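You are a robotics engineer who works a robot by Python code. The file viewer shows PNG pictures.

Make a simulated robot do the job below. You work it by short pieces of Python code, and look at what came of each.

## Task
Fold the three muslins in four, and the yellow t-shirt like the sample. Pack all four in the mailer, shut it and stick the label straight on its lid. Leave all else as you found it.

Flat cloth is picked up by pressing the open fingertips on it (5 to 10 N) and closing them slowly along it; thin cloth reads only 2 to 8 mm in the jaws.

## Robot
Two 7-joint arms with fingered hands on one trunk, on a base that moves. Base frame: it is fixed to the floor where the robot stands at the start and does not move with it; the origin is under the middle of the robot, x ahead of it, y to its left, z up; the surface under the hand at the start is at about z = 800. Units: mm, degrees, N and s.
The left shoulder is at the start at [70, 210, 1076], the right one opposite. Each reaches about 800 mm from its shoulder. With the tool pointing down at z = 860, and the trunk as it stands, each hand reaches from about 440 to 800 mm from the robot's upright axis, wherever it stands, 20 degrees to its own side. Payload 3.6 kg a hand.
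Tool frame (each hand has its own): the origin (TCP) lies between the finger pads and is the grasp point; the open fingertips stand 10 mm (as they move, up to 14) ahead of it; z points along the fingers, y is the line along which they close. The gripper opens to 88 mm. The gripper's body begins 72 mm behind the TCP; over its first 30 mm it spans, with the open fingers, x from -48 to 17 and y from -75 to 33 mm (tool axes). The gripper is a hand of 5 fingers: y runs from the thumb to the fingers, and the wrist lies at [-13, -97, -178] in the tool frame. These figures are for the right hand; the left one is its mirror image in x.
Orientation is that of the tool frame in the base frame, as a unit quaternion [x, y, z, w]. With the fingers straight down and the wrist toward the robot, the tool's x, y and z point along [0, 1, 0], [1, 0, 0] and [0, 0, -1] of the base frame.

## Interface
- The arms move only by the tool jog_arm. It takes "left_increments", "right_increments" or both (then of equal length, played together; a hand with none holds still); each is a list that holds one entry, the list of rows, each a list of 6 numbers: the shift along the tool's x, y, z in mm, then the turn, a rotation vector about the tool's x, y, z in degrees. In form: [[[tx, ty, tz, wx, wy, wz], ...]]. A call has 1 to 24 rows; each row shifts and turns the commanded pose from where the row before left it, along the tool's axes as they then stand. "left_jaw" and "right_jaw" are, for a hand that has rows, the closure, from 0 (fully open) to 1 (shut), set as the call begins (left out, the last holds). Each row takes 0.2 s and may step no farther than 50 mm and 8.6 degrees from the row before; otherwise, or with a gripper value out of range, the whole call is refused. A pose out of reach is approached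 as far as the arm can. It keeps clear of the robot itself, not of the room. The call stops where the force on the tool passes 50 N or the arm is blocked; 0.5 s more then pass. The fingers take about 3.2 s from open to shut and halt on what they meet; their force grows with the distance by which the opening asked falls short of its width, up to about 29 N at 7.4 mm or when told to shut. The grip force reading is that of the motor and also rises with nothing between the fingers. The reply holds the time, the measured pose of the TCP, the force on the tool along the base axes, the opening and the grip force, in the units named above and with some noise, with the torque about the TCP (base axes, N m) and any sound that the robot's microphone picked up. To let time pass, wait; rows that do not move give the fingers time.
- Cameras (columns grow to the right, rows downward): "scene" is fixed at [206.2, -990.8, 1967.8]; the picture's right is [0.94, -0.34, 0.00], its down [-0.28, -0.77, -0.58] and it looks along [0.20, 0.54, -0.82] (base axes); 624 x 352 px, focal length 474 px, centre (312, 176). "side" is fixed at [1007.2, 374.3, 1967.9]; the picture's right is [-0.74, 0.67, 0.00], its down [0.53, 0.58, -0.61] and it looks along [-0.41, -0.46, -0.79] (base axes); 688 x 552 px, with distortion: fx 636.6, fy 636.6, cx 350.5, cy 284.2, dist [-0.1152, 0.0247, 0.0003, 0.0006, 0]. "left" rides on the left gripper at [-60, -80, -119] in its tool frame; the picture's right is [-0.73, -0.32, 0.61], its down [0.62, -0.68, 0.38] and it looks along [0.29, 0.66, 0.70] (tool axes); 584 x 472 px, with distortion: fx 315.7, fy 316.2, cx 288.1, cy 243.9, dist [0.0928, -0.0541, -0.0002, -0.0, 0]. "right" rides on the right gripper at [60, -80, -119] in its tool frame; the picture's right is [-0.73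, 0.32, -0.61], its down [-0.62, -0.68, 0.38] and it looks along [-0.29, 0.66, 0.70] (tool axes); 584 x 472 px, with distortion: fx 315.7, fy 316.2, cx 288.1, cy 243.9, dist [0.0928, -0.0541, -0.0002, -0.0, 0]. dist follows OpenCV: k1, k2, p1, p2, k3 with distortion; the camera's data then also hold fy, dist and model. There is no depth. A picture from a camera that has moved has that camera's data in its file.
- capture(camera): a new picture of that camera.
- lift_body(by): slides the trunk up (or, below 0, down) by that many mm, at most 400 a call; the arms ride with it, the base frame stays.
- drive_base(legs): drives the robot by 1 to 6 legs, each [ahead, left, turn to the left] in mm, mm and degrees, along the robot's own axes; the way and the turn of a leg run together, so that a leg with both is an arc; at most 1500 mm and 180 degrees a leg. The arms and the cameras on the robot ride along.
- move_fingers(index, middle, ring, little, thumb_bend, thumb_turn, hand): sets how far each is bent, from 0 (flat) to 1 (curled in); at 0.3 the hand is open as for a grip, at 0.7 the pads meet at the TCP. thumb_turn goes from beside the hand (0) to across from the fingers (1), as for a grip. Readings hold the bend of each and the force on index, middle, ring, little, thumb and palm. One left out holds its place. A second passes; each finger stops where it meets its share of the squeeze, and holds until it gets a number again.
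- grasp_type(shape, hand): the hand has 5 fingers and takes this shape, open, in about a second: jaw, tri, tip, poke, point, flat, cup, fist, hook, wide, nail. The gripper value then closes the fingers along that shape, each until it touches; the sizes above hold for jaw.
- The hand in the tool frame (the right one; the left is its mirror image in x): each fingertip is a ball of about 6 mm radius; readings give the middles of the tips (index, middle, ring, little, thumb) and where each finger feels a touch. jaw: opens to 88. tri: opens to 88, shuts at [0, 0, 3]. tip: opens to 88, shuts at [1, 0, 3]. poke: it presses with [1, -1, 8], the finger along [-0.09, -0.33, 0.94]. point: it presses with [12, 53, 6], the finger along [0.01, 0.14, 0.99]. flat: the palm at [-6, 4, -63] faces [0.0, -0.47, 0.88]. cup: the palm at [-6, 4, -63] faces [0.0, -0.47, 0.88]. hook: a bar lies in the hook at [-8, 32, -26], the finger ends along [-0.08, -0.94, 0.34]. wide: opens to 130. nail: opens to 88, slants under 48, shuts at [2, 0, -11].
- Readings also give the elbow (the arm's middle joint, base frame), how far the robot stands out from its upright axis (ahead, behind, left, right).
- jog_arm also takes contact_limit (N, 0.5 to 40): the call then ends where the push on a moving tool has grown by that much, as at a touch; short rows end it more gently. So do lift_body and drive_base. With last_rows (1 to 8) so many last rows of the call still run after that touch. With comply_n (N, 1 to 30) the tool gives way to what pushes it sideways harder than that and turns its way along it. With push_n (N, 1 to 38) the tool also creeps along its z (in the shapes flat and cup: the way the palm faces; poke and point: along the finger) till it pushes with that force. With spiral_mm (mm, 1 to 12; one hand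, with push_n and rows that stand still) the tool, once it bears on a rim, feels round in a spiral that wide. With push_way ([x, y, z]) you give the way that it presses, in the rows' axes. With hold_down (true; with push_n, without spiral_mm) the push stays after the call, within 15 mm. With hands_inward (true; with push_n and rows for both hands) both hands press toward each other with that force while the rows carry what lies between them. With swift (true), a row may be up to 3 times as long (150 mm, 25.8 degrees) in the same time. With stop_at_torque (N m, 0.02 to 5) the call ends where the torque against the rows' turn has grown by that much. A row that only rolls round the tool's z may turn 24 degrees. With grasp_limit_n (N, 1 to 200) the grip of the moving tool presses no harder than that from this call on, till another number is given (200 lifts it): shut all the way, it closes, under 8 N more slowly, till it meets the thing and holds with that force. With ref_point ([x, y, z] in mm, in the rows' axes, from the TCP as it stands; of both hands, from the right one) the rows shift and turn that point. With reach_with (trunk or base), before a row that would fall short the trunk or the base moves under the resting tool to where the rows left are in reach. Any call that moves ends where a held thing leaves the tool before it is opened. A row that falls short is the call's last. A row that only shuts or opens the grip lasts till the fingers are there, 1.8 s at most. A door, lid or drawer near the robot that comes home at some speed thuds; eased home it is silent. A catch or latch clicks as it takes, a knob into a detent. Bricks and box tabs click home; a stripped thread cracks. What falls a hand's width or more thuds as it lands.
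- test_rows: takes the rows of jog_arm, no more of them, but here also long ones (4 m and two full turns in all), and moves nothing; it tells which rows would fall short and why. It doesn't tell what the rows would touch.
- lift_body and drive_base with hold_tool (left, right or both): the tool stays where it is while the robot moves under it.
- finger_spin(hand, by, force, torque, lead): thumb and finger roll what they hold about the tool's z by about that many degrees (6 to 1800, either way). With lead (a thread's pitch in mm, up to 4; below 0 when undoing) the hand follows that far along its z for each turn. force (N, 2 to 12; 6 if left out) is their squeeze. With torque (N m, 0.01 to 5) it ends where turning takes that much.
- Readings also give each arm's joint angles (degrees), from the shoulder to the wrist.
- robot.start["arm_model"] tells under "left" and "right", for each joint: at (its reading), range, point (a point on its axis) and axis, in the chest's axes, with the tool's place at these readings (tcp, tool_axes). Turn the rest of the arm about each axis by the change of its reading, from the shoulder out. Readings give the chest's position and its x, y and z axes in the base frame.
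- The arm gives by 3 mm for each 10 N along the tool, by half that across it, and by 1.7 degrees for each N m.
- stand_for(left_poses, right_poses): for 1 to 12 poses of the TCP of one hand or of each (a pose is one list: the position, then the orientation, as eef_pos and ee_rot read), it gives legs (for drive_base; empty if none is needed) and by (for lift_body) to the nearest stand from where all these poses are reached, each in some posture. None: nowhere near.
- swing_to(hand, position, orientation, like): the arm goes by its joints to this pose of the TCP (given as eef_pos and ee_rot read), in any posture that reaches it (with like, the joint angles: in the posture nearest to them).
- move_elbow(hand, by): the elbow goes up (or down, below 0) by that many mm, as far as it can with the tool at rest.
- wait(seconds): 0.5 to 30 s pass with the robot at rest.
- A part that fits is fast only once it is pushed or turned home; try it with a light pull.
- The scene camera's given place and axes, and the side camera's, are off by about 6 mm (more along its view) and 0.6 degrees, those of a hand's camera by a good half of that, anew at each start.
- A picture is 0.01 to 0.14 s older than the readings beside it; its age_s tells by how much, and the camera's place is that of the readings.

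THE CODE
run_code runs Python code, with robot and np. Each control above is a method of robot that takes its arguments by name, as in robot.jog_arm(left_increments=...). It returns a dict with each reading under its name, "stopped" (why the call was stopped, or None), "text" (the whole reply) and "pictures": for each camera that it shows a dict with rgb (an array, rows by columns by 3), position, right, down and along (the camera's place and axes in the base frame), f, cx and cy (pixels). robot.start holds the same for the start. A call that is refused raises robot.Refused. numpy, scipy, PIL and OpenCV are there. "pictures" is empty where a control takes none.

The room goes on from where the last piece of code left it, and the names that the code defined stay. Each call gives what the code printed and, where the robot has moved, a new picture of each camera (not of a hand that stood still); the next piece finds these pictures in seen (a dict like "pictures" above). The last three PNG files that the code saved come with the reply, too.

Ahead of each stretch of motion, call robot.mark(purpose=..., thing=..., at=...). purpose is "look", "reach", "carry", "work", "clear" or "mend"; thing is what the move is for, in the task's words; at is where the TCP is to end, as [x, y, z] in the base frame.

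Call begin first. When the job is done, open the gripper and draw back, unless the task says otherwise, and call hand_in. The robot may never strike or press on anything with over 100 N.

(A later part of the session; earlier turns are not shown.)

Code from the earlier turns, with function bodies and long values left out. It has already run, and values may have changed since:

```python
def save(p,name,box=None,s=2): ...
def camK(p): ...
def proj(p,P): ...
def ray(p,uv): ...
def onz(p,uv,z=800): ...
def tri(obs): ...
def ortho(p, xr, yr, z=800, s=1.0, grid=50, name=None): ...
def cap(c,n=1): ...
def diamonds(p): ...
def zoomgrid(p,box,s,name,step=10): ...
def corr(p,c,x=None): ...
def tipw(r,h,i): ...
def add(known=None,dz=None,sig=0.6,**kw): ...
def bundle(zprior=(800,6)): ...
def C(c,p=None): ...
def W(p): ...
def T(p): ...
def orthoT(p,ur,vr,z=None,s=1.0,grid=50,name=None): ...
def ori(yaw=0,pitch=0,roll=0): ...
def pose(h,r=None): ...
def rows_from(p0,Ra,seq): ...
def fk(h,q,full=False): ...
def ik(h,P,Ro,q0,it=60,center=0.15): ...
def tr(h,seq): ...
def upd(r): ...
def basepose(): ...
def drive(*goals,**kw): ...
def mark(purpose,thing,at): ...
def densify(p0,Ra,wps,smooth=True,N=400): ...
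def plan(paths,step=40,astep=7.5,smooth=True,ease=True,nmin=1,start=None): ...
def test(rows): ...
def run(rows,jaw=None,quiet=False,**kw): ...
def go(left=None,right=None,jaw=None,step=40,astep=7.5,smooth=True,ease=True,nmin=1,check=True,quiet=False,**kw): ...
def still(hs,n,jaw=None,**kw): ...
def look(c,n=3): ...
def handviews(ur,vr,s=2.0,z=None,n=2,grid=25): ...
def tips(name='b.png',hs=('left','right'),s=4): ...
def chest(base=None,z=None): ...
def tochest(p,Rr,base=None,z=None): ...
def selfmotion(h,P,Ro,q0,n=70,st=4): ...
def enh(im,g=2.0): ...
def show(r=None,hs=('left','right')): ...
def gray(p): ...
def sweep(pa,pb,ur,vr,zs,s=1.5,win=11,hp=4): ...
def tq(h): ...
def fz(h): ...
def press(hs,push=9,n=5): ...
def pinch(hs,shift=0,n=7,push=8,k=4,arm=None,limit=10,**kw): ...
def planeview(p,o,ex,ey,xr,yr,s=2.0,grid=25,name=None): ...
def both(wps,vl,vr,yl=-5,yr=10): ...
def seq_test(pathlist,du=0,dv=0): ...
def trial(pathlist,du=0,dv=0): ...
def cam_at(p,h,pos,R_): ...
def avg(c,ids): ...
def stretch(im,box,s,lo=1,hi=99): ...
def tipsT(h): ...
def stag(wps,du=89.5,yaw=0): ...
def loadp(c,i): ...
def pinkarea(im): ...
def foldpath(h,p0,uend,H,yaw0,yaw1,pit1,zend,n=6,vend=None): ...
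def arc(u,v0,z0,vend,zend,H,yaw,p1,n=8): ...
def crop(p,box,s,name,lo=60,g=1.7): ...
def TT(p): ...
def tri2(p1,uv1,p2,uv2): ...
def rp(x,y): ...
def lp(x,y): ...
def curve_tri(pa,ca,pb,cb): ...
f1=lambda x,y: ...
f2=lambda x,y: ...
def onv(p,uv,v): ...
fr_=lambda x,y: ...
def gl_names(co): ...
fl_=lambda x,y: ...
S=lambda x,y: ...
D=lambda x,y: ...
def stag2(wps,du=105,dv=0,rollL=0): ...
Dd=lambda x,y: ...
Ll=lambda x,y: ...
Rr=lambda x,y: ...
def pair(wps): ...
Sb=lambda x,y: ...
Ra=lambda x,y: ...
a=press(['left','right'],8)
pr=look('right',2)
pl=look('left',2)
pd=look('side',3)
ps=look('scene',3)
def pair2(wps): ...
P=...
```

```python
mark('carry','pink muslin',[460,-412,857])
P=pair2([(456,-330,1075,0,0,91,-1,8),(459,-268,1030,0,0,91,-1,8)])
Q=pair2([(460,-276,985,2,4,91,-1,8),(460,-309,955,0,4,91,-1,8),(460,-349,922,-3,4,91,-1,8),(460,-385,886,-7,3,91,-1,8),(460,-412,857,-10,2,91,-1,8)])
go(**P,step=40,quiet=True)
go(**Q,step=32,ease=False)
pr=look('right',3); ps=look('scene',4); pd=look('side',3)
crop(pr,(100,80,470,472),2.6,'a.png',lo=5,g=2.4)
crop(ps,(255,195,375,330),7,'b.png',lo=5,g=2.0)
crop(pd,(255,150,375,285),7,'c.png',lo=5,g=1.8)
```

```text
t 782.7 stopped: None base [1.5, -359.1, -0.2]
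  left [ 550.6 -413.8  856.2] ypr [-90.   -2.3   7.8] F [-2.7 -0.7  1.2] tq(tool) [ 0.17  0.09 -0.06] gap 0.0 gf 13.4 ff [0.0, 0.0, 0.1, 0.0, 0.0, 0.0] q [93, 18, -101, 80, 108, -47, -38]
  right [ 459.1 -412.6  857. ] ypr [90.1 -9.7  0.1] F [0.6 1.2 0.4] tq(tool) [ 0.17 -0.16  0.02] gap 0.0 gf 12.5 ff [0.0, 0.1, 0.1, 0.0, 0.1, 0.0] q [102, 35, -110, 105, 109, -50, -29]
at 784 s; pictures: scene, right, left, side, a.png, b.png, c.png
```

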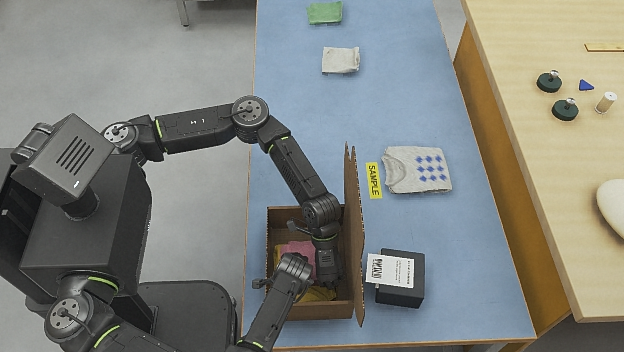

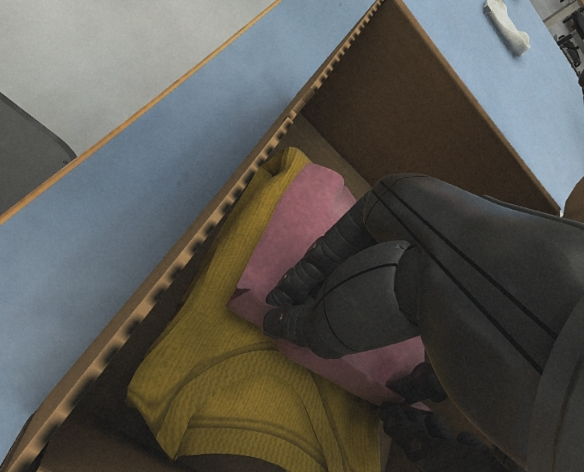

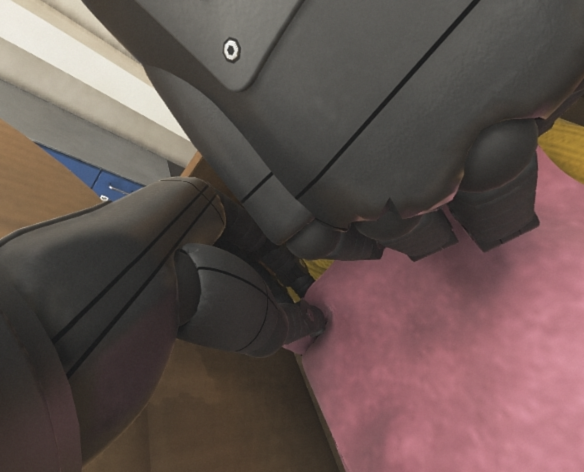

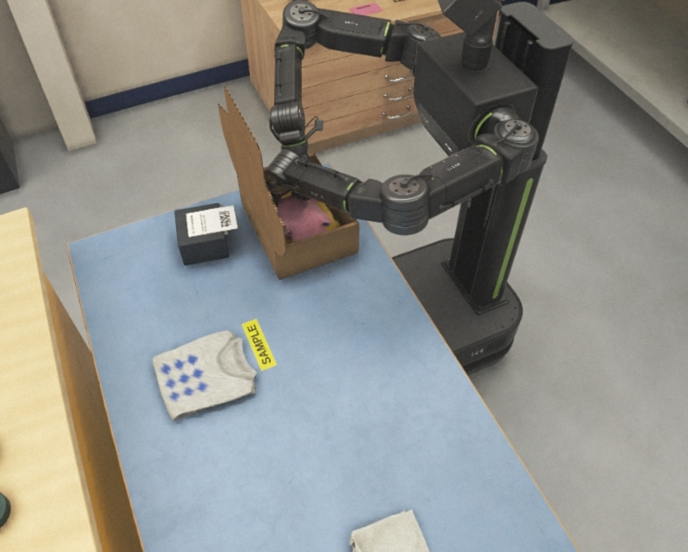

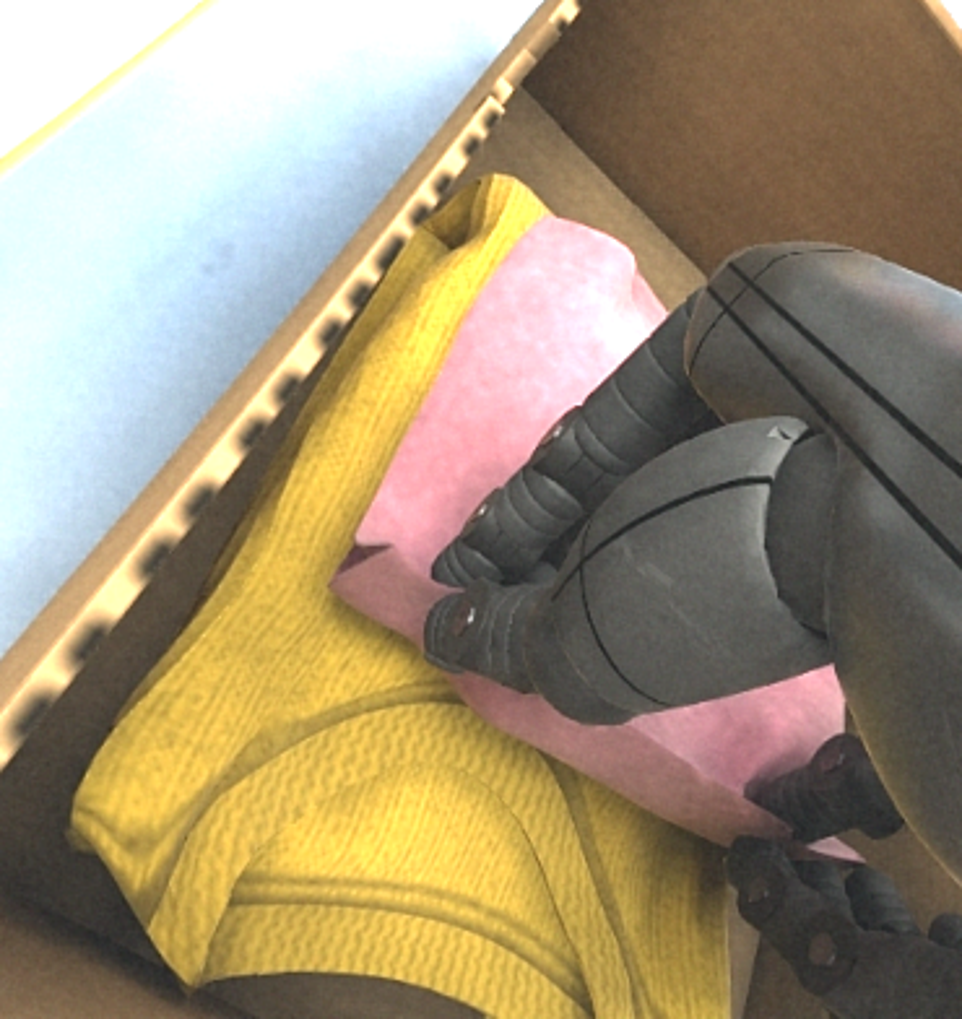

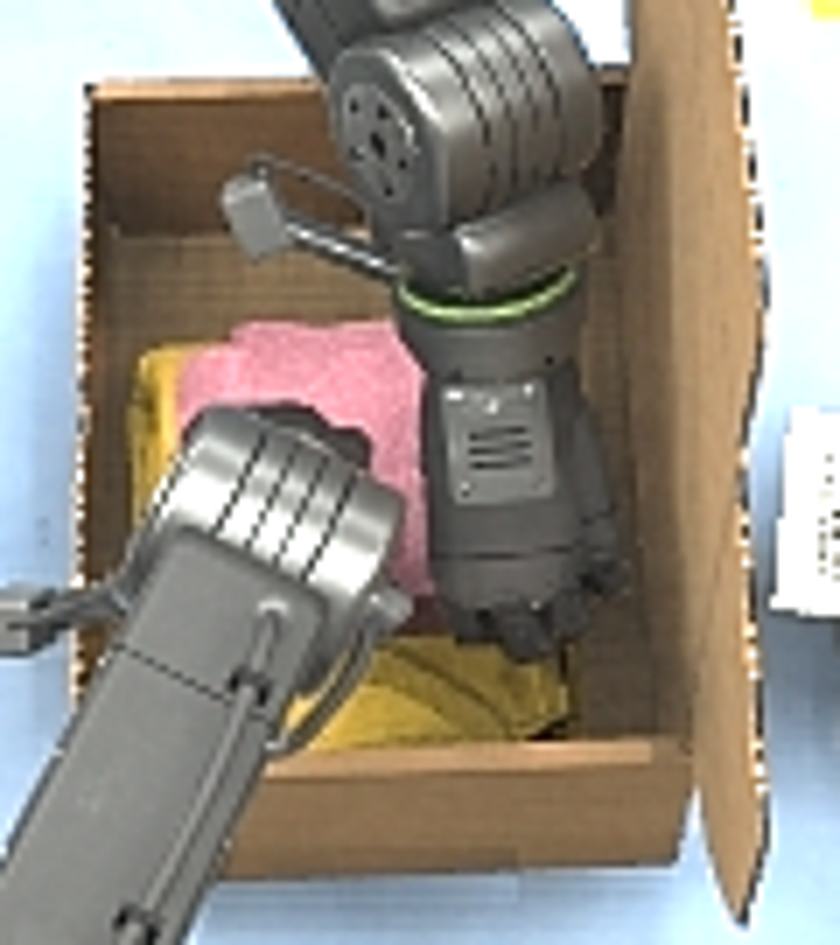

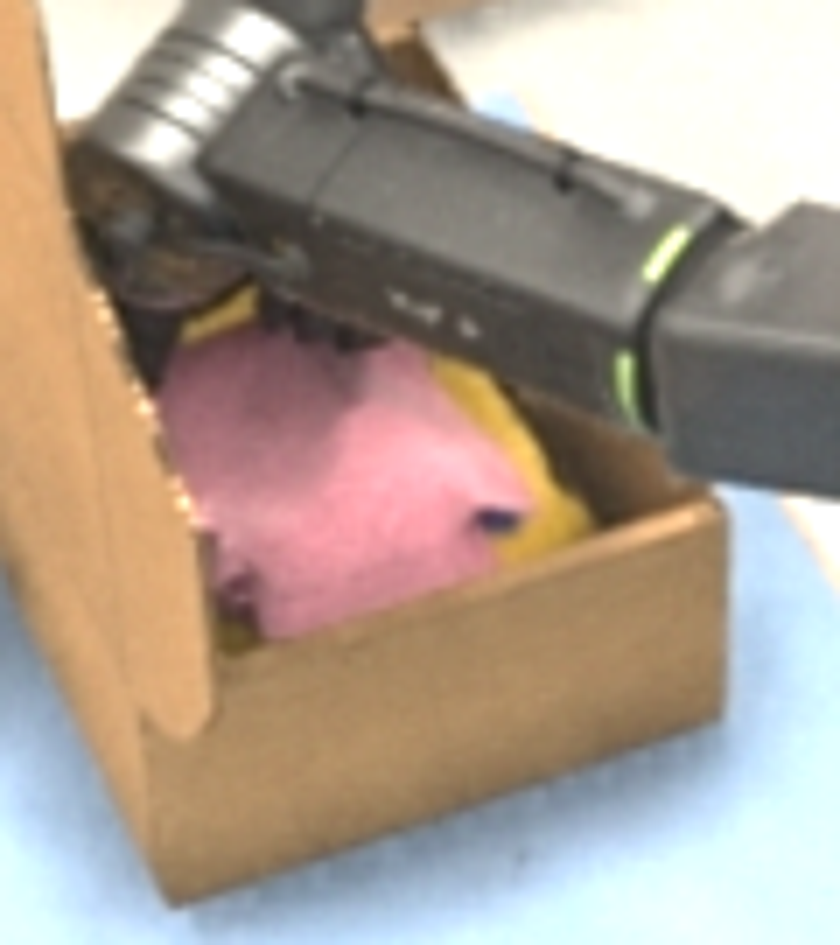

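```python
mark('carry','pink muslin',[460,-428,855])
go(**pair2([(459,-428,855,-15,-3,91,-1,8)]),step=9,quiet=True)
mark('clear','pink muslin',[455,-420,965])
go(**pair2([(459,-439,856,-20,-8,91,-1,8)]),jaw=0.68,nmin=5,ease=False,quiet=True)
go(**pair2([(458,-441,888,-19,-8,91,-1,8),(450,-425,970,-8,-5,91,-1,8)]),step=25)
pr=look('right',3); ps=look('scene',4); pd=look('side',3)
crop(pr,(100,80,470,472),2.6,'a.png',lo=5,g=2.4)
crop(pd,(255,150,375,285),7,'c.png',lo=5,g=1.8)
```

```text
t 789.4 stopped: None base [1.5, -359.1, -0.2]
  left [ 540.8 -426.3  969.4] ypr [-89.9   5.    8. ] F [-0.6 -0.3  0.7] tq(tool) [ 0.11  0.07 -0.03] gap 28.3 gf 0.0 ff [0.1, 0.0, 0.0, 0.1, 0.0, 0.0] q [100, 21, -93, 84, 114, -52, -35]
  right [ 450.1 -426.4  970. ] ypr [90.1 -8.  -0.2] F [-1.   0.7 -0.3] tq(tool) [ 0.1  -0.11  0.06] gap 30.1 gf 0.1 ff [0.1, 0.0, 0.1, 0.0, 0.0, 0.0] q [112, 40, -102, 107, 120, -62, -29]
at 789 s; pictures: scene, right, left, side, a.png, c.png
```

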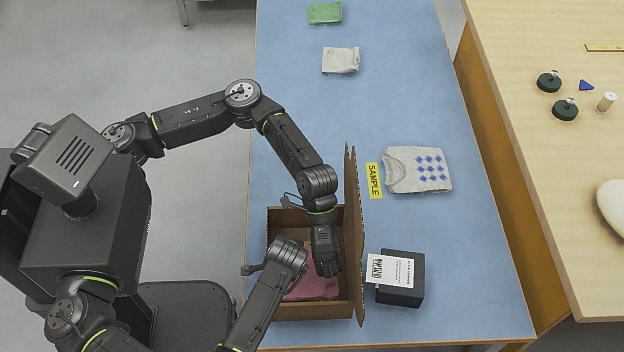

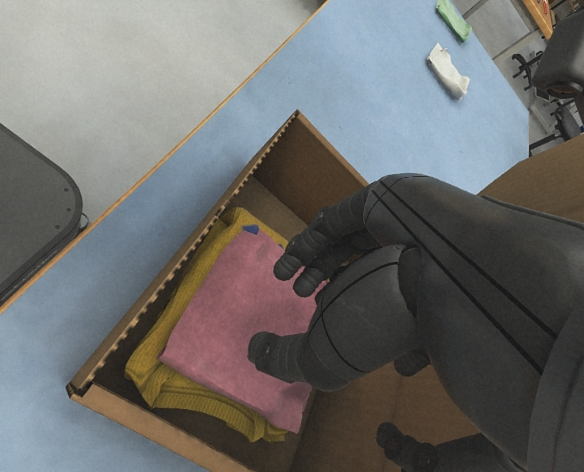

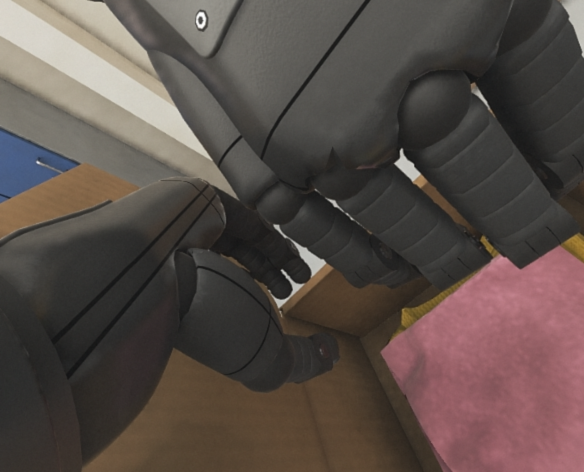

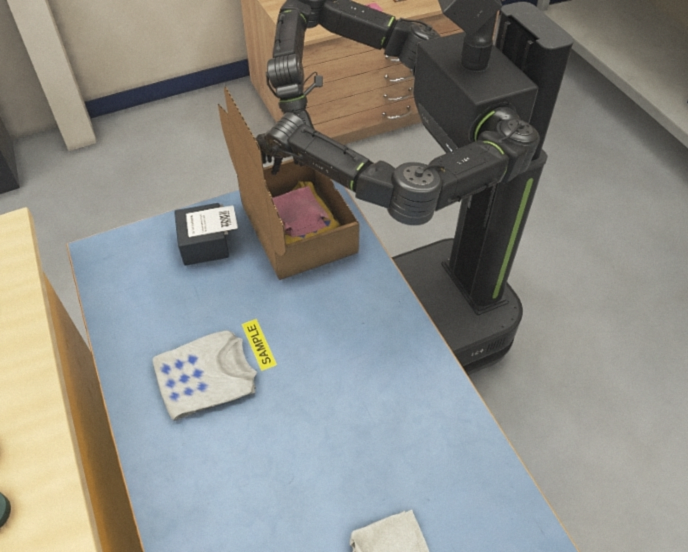

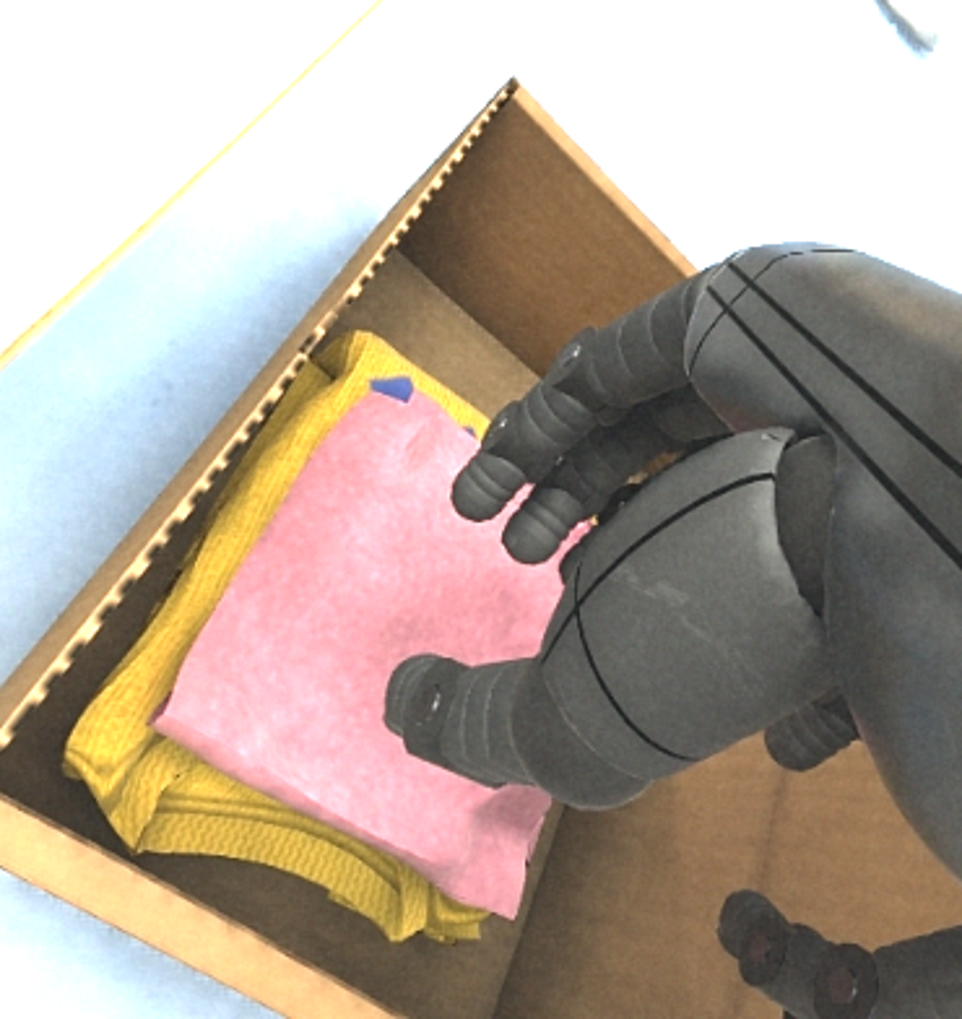

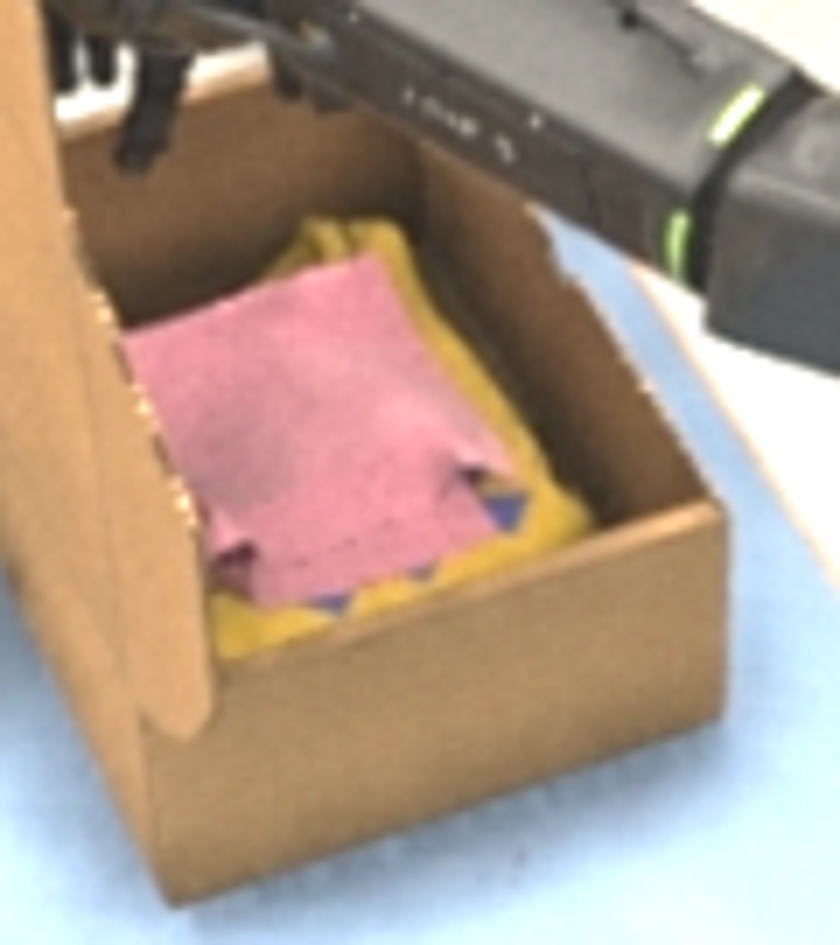

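```python
mark('reach','white muslin',[602,372,850])
drive((0,20,0),(70,400,0))
go(**stag2([(570,355,905,-3),(602,372,850,0)],du=89.5,dv=0),jaw=0.6,step=35)
handviews((550,750),(320,540),s=3.0,z=812)
orthoT(look('scene',3),(520,760),(330,560),z=810,s=3.4,grid=25,name='b.png')
crop(look('scene',3),(255,195,375,330),7,'c.png',lo=5,g=2.0)
```

```text
t 794.2 stopped: None base [69.5, 398.6, 0.3]
  left [609.4 339.3 969.5] ypr [-89.5   5.    7.9] F [-0.9 -0.4  0.7] tq(tool) [ 0.13  0.12 -0.07] gap 28.3 gf 0.0 ff [0.1, 0.1, 0.0, 0.0, 0.0, 0.0] q [100, 21, -93, 84, 114, -52, -35]
  right [518.9 338.6 969.9] ypr [90.5 -8.  -0. ] F [-1.1  1.4 -0.1] tq(tool) [ 0.19 -0.14  0.05] gap 30.1 gf 0.0 ff [0.0, 0.0, 0.1, 0.1, 0.0, 0.0] q [112, 40, -102, 107, 120, -62, -29]
t 796.0 stopped: None base [69.5, 398.5, 0.3]
  left [691.8 371.5 850. ] ypr [-90.2  -0.2   0.1] F [-0.5  0.2  0.5] tq(tool) [ 0.03  0.05 -0.05] gap 35.3 gf 0.1 ff [0.1, 0.0, 0.0, 0.1, 0.1, 0.1] q [85, 5, -89, 40, 119, -67, -63]
  right [601.4 371.7 850. ] ypr [90.2  0.1 -0.2] F [-1.3  0.7 -0.1] tq(tool) [ 0.06 -0.14  0.05] gap 35.7 gf 0.0 ff [0.1, 0.1, 0.0, 0.1, 0.0, 0.0] q [92, 30, -101, 85, 119, -51, -47]
at 796 s; pictures: scene, right, left, side, a.png, b.png, c.png
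```

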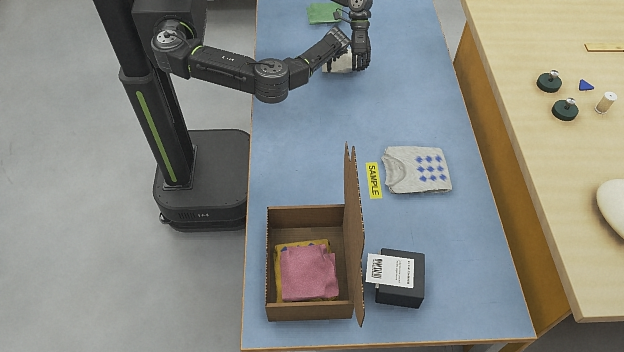

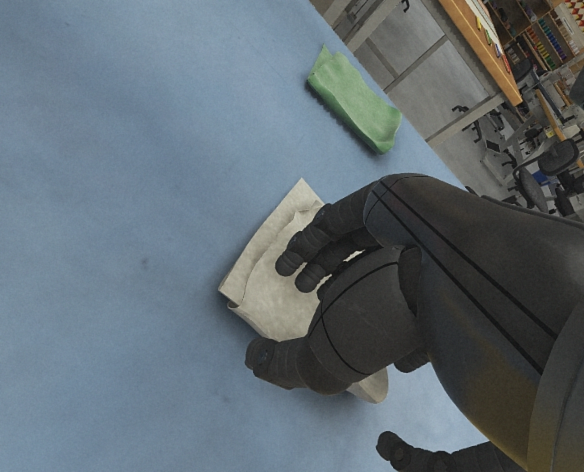

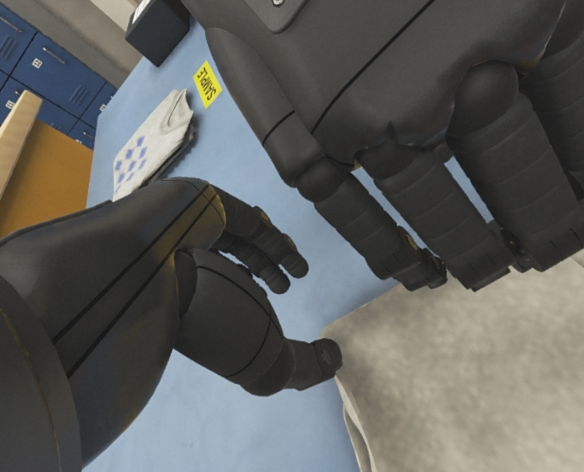

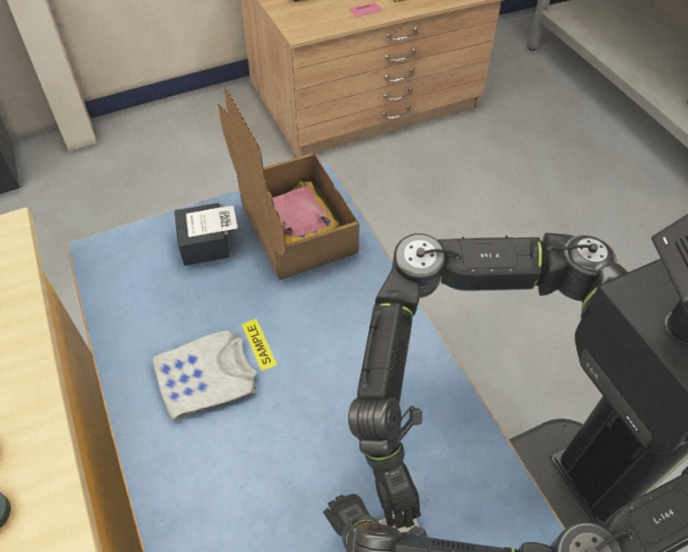

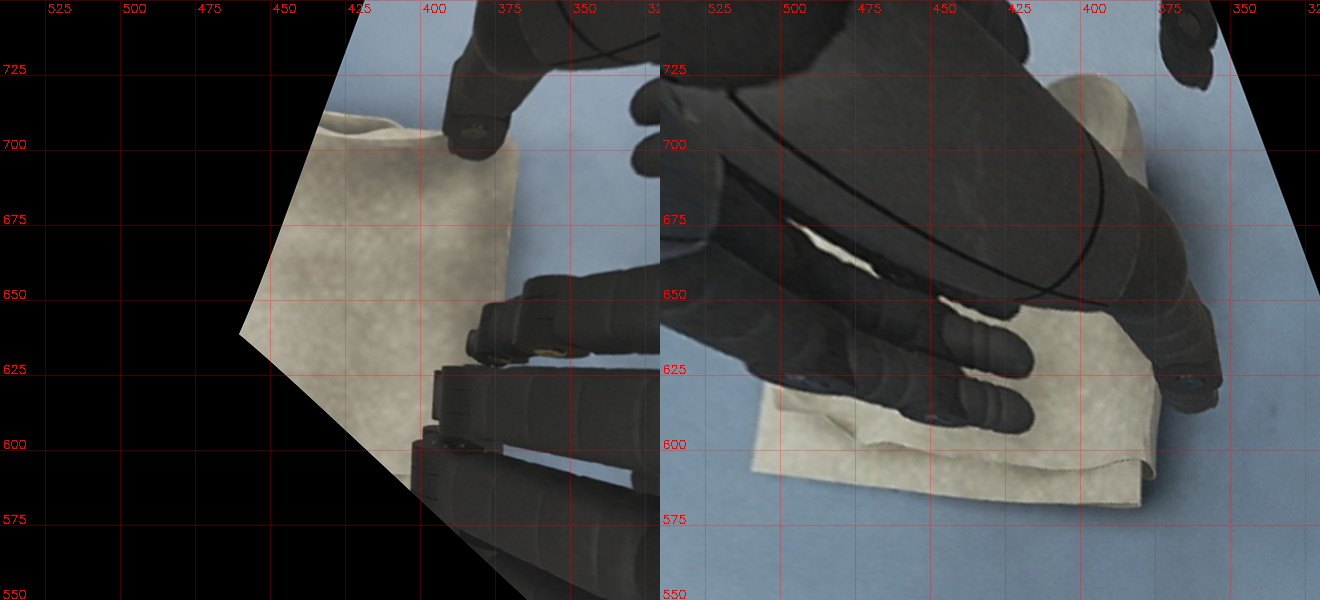

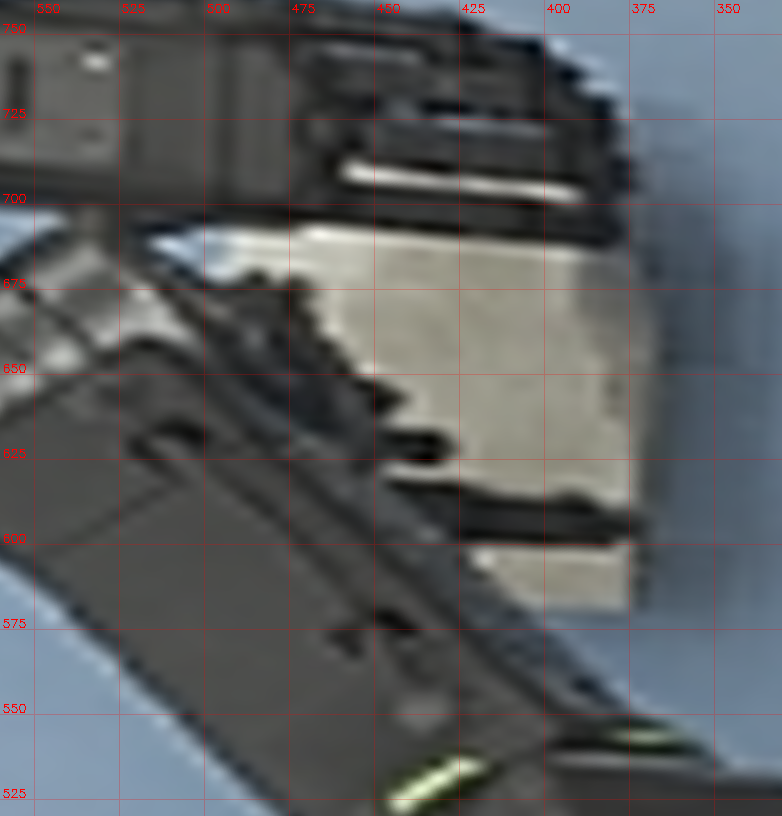

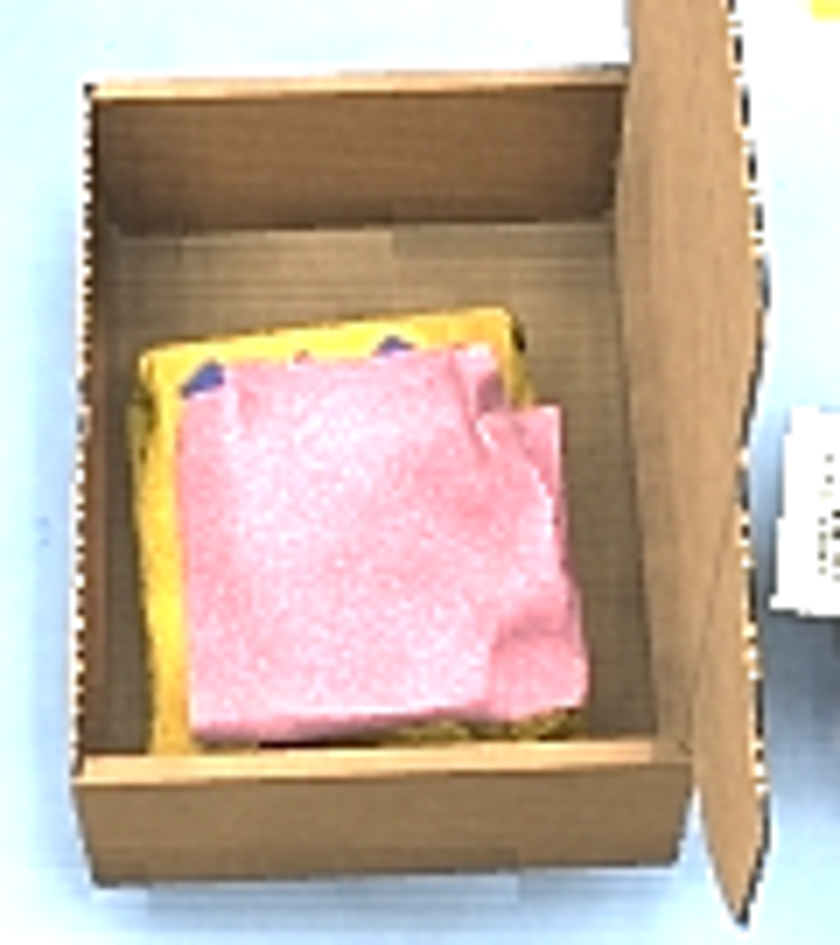

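```python
mark('reach','white muslin',[602,375,812])
go(**stag2([(602,376,818,0)],du=89.5,dv=-2),step=14,quiet=True)
a=press(['left','right'],8)
r=pinch(['left','right'],{'right':17,'left':-17},n=9,push=8,k=6,limit=13,arm=a)
mark('carry','white muslin',[602,402,860])
go(**stag2([(602,402,860,0)],du=89.5,dv=-2),step=13)
tips('b.png')
save(look('scene',3),'c.png',(305,25,390,100),10)
```

```text
t 799.4 stopped: None base [69.5, 398.5, 0.3]
  left [690.  373.5 810.9] ypr [-89.8  -0.    0.1] F [-0.8  0.4  9.1] tq(tool) [ 0.17  0.05 -0.06] gap 35.3 gf 0.0 ff [0.0, 0.0, 0.1, 0.0, 0.1, 0.0] q [80, 4, -88, 37, 117, -65, -66]
  right [602.3 376.3 812.1] ypr [89.7  0.3  0.2] F [ 0.3 -0.3  9.4] tq(tool) [-0.13 -0.15  0.1 ] gap 34.6 gf 0.0 ff [0.0, 0.0, 0.1, 0.0, 0.0, 0.1] q [88, 29, -102, 82, 118, -48, -50]
left push 8.1 arm toward fingers -13.6 half span 23.6
right push 10.2 arm toward fingers 16.4 half span 23.3
t 801.9 stopped: None base [69.5, 398.5, 0.3]
  left [689.2 389.8 811. ] ypr [-89.8  -0.    0. ] F [-2.2 -1.7  7.9] tq(tool) [ 0.02  0.03 -0.02] gap 0.0 gf 12.8 ff [0.0, 0.0, 0.0, 0.1, 0.0, 0.0] q [80, 8, -88, 41, 117, -65, -66]
  right [602.3 392.7 811.9] ypr [89.7  0.1  0.2] F [ 2.5 -3.3  8. ] tq(tool) [ 0.16 -0.24  0.1 ] gap 0.0 gf 13.5 ff [0.0, 0.0, 0.0, 0.0, 0.0, 0.0] q [88, 26, -102, 81, 117, -48, -48]
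t 803.9 stopped: None base [69.5, 398.5, 0.3]
  left [692.8 401.3 856.7] ypr [-90.2  -0.    0. ] F [-2.1 -0.3 -0.3] tq(tool) [ 0.02  0.03 -0.01] gap 0.0 gf 13.5 ff [0.0, 0.0, 0.0, 0.1, 0.0, 0.1] q [84, 10, -86, 44, 116, -69, -63]
  right [602.8 402.2 857.4] ypr [90.4  0.1 -0.3] F [ 0.4  1.5 -1.3] tq(tool) [ 0.07 -0.15  0.03] gap 0.0 gf 13.0 ff [0.0, 0.0, 0.0, 0.0, 0.0, 0.0] q [92, 26, -100, 83, 117, -51, -44]
at 804 s; pictures: scene, right, left, side, b.png, c.png
```

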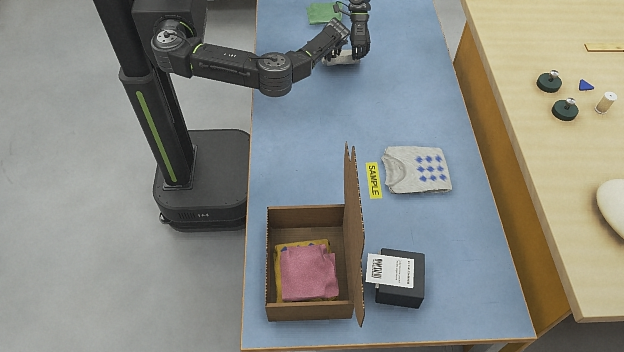

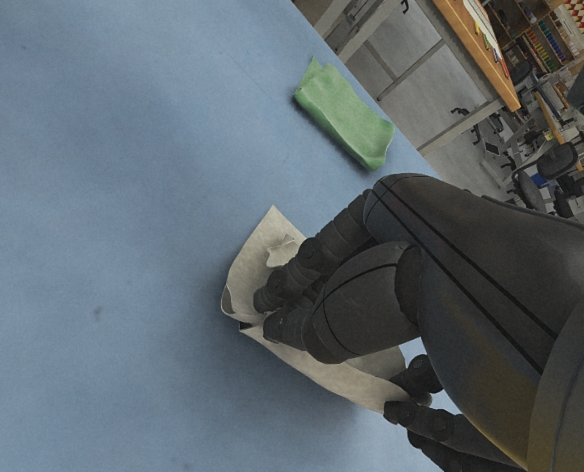

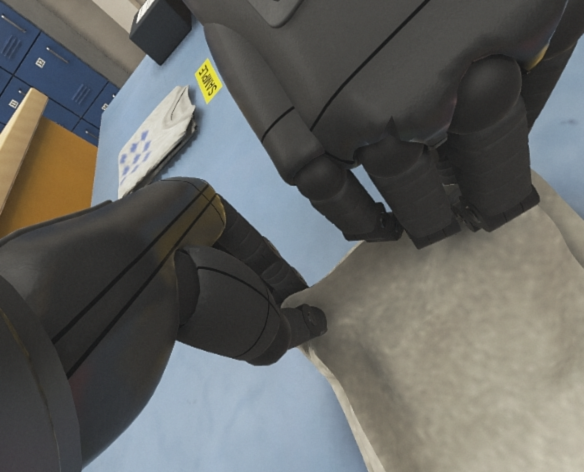

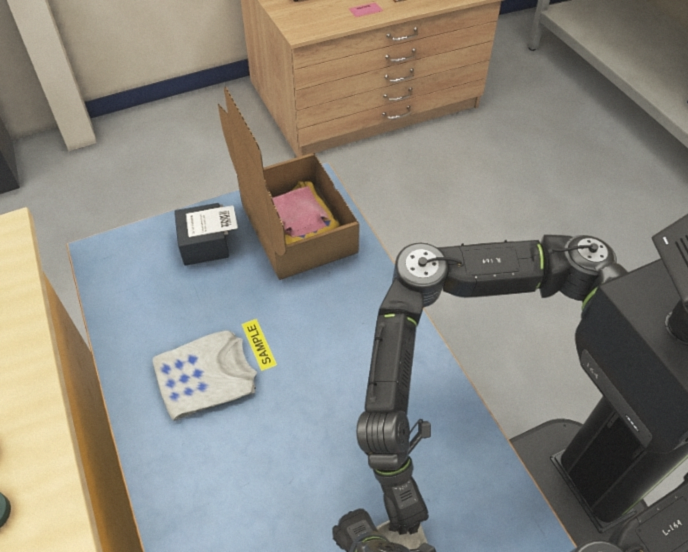

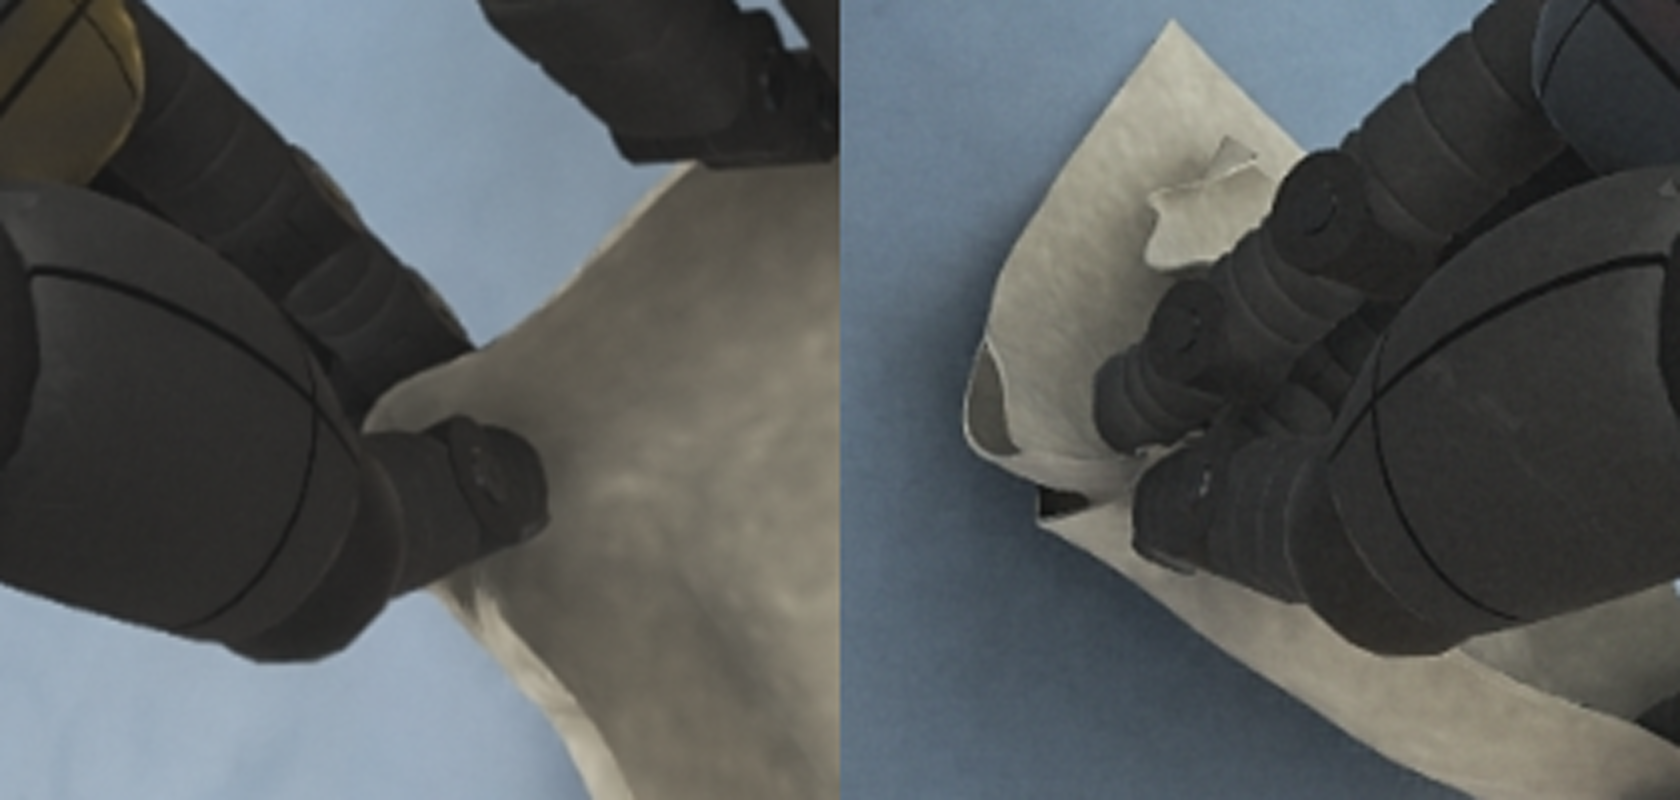

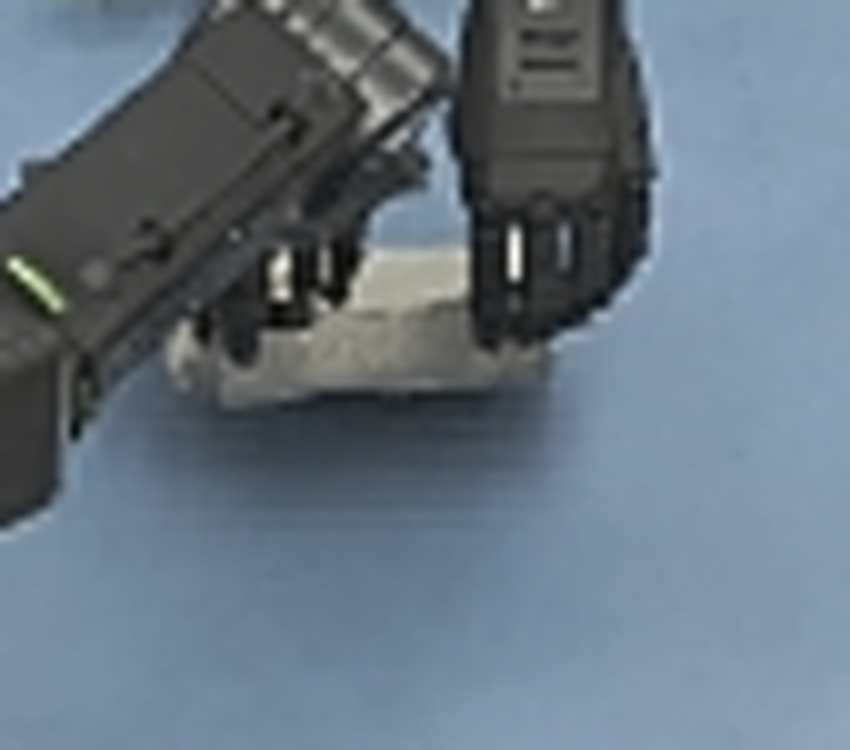

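```python
mark('carry','white muslin',[455,-270,1085])
go(**stag2([(598,435,925,0),(570,465,1000,0),(521,475,1085,0,8)],du=89.5,dv=-2),step=30,quiet=True)
drive((0,20,0),(0,-348,0))
robot.wait(seconds=0.6)
pr=look('right',2); pl=look('left',2); pd=look('side',3); ps=look('scene',3)
crop(pd,(255,110,375,270),6,'a.png',lo=10,g=1.4)
crop(pl,(270,110,584,472),3,'b.png',lo=10,g=1.6)
crop(pr,(120,250,450,472),3.4,'c.png',lo=10,g=1.6)
```

```text
t 812.4 stopped: None base [-1.4, -352.1, 0.0]
  left [ 540.2 -278.1 1084.9] ypr [-89.8   0.2   7.7] F [-1.1 -0.1  1.1] tq(tool) [ 0.12  0.03 -0.01] gap 0.0 gf 12.6 ff [0.1, 0.0, 0.1, 0.1, 0.0, 0.0] q [112, 34, -90, 81, 126, -73, -44]
  right [ 451.4 -274.1 1085.3] ypr [89.7  0.1  0.2] F [-0.4  0.8 -0.4] tq(tool) [ 0.07 -0.15  0.05] gap 0.0 gf 12.8 ff [0.0, 0.0, 0.1, 0.0, 0.0, 0.0] q [116, 19, -90, 88, 127, -64, -21]
at 814 s; pictures: scene, right, left, side, a.png, b.png, c.png
```

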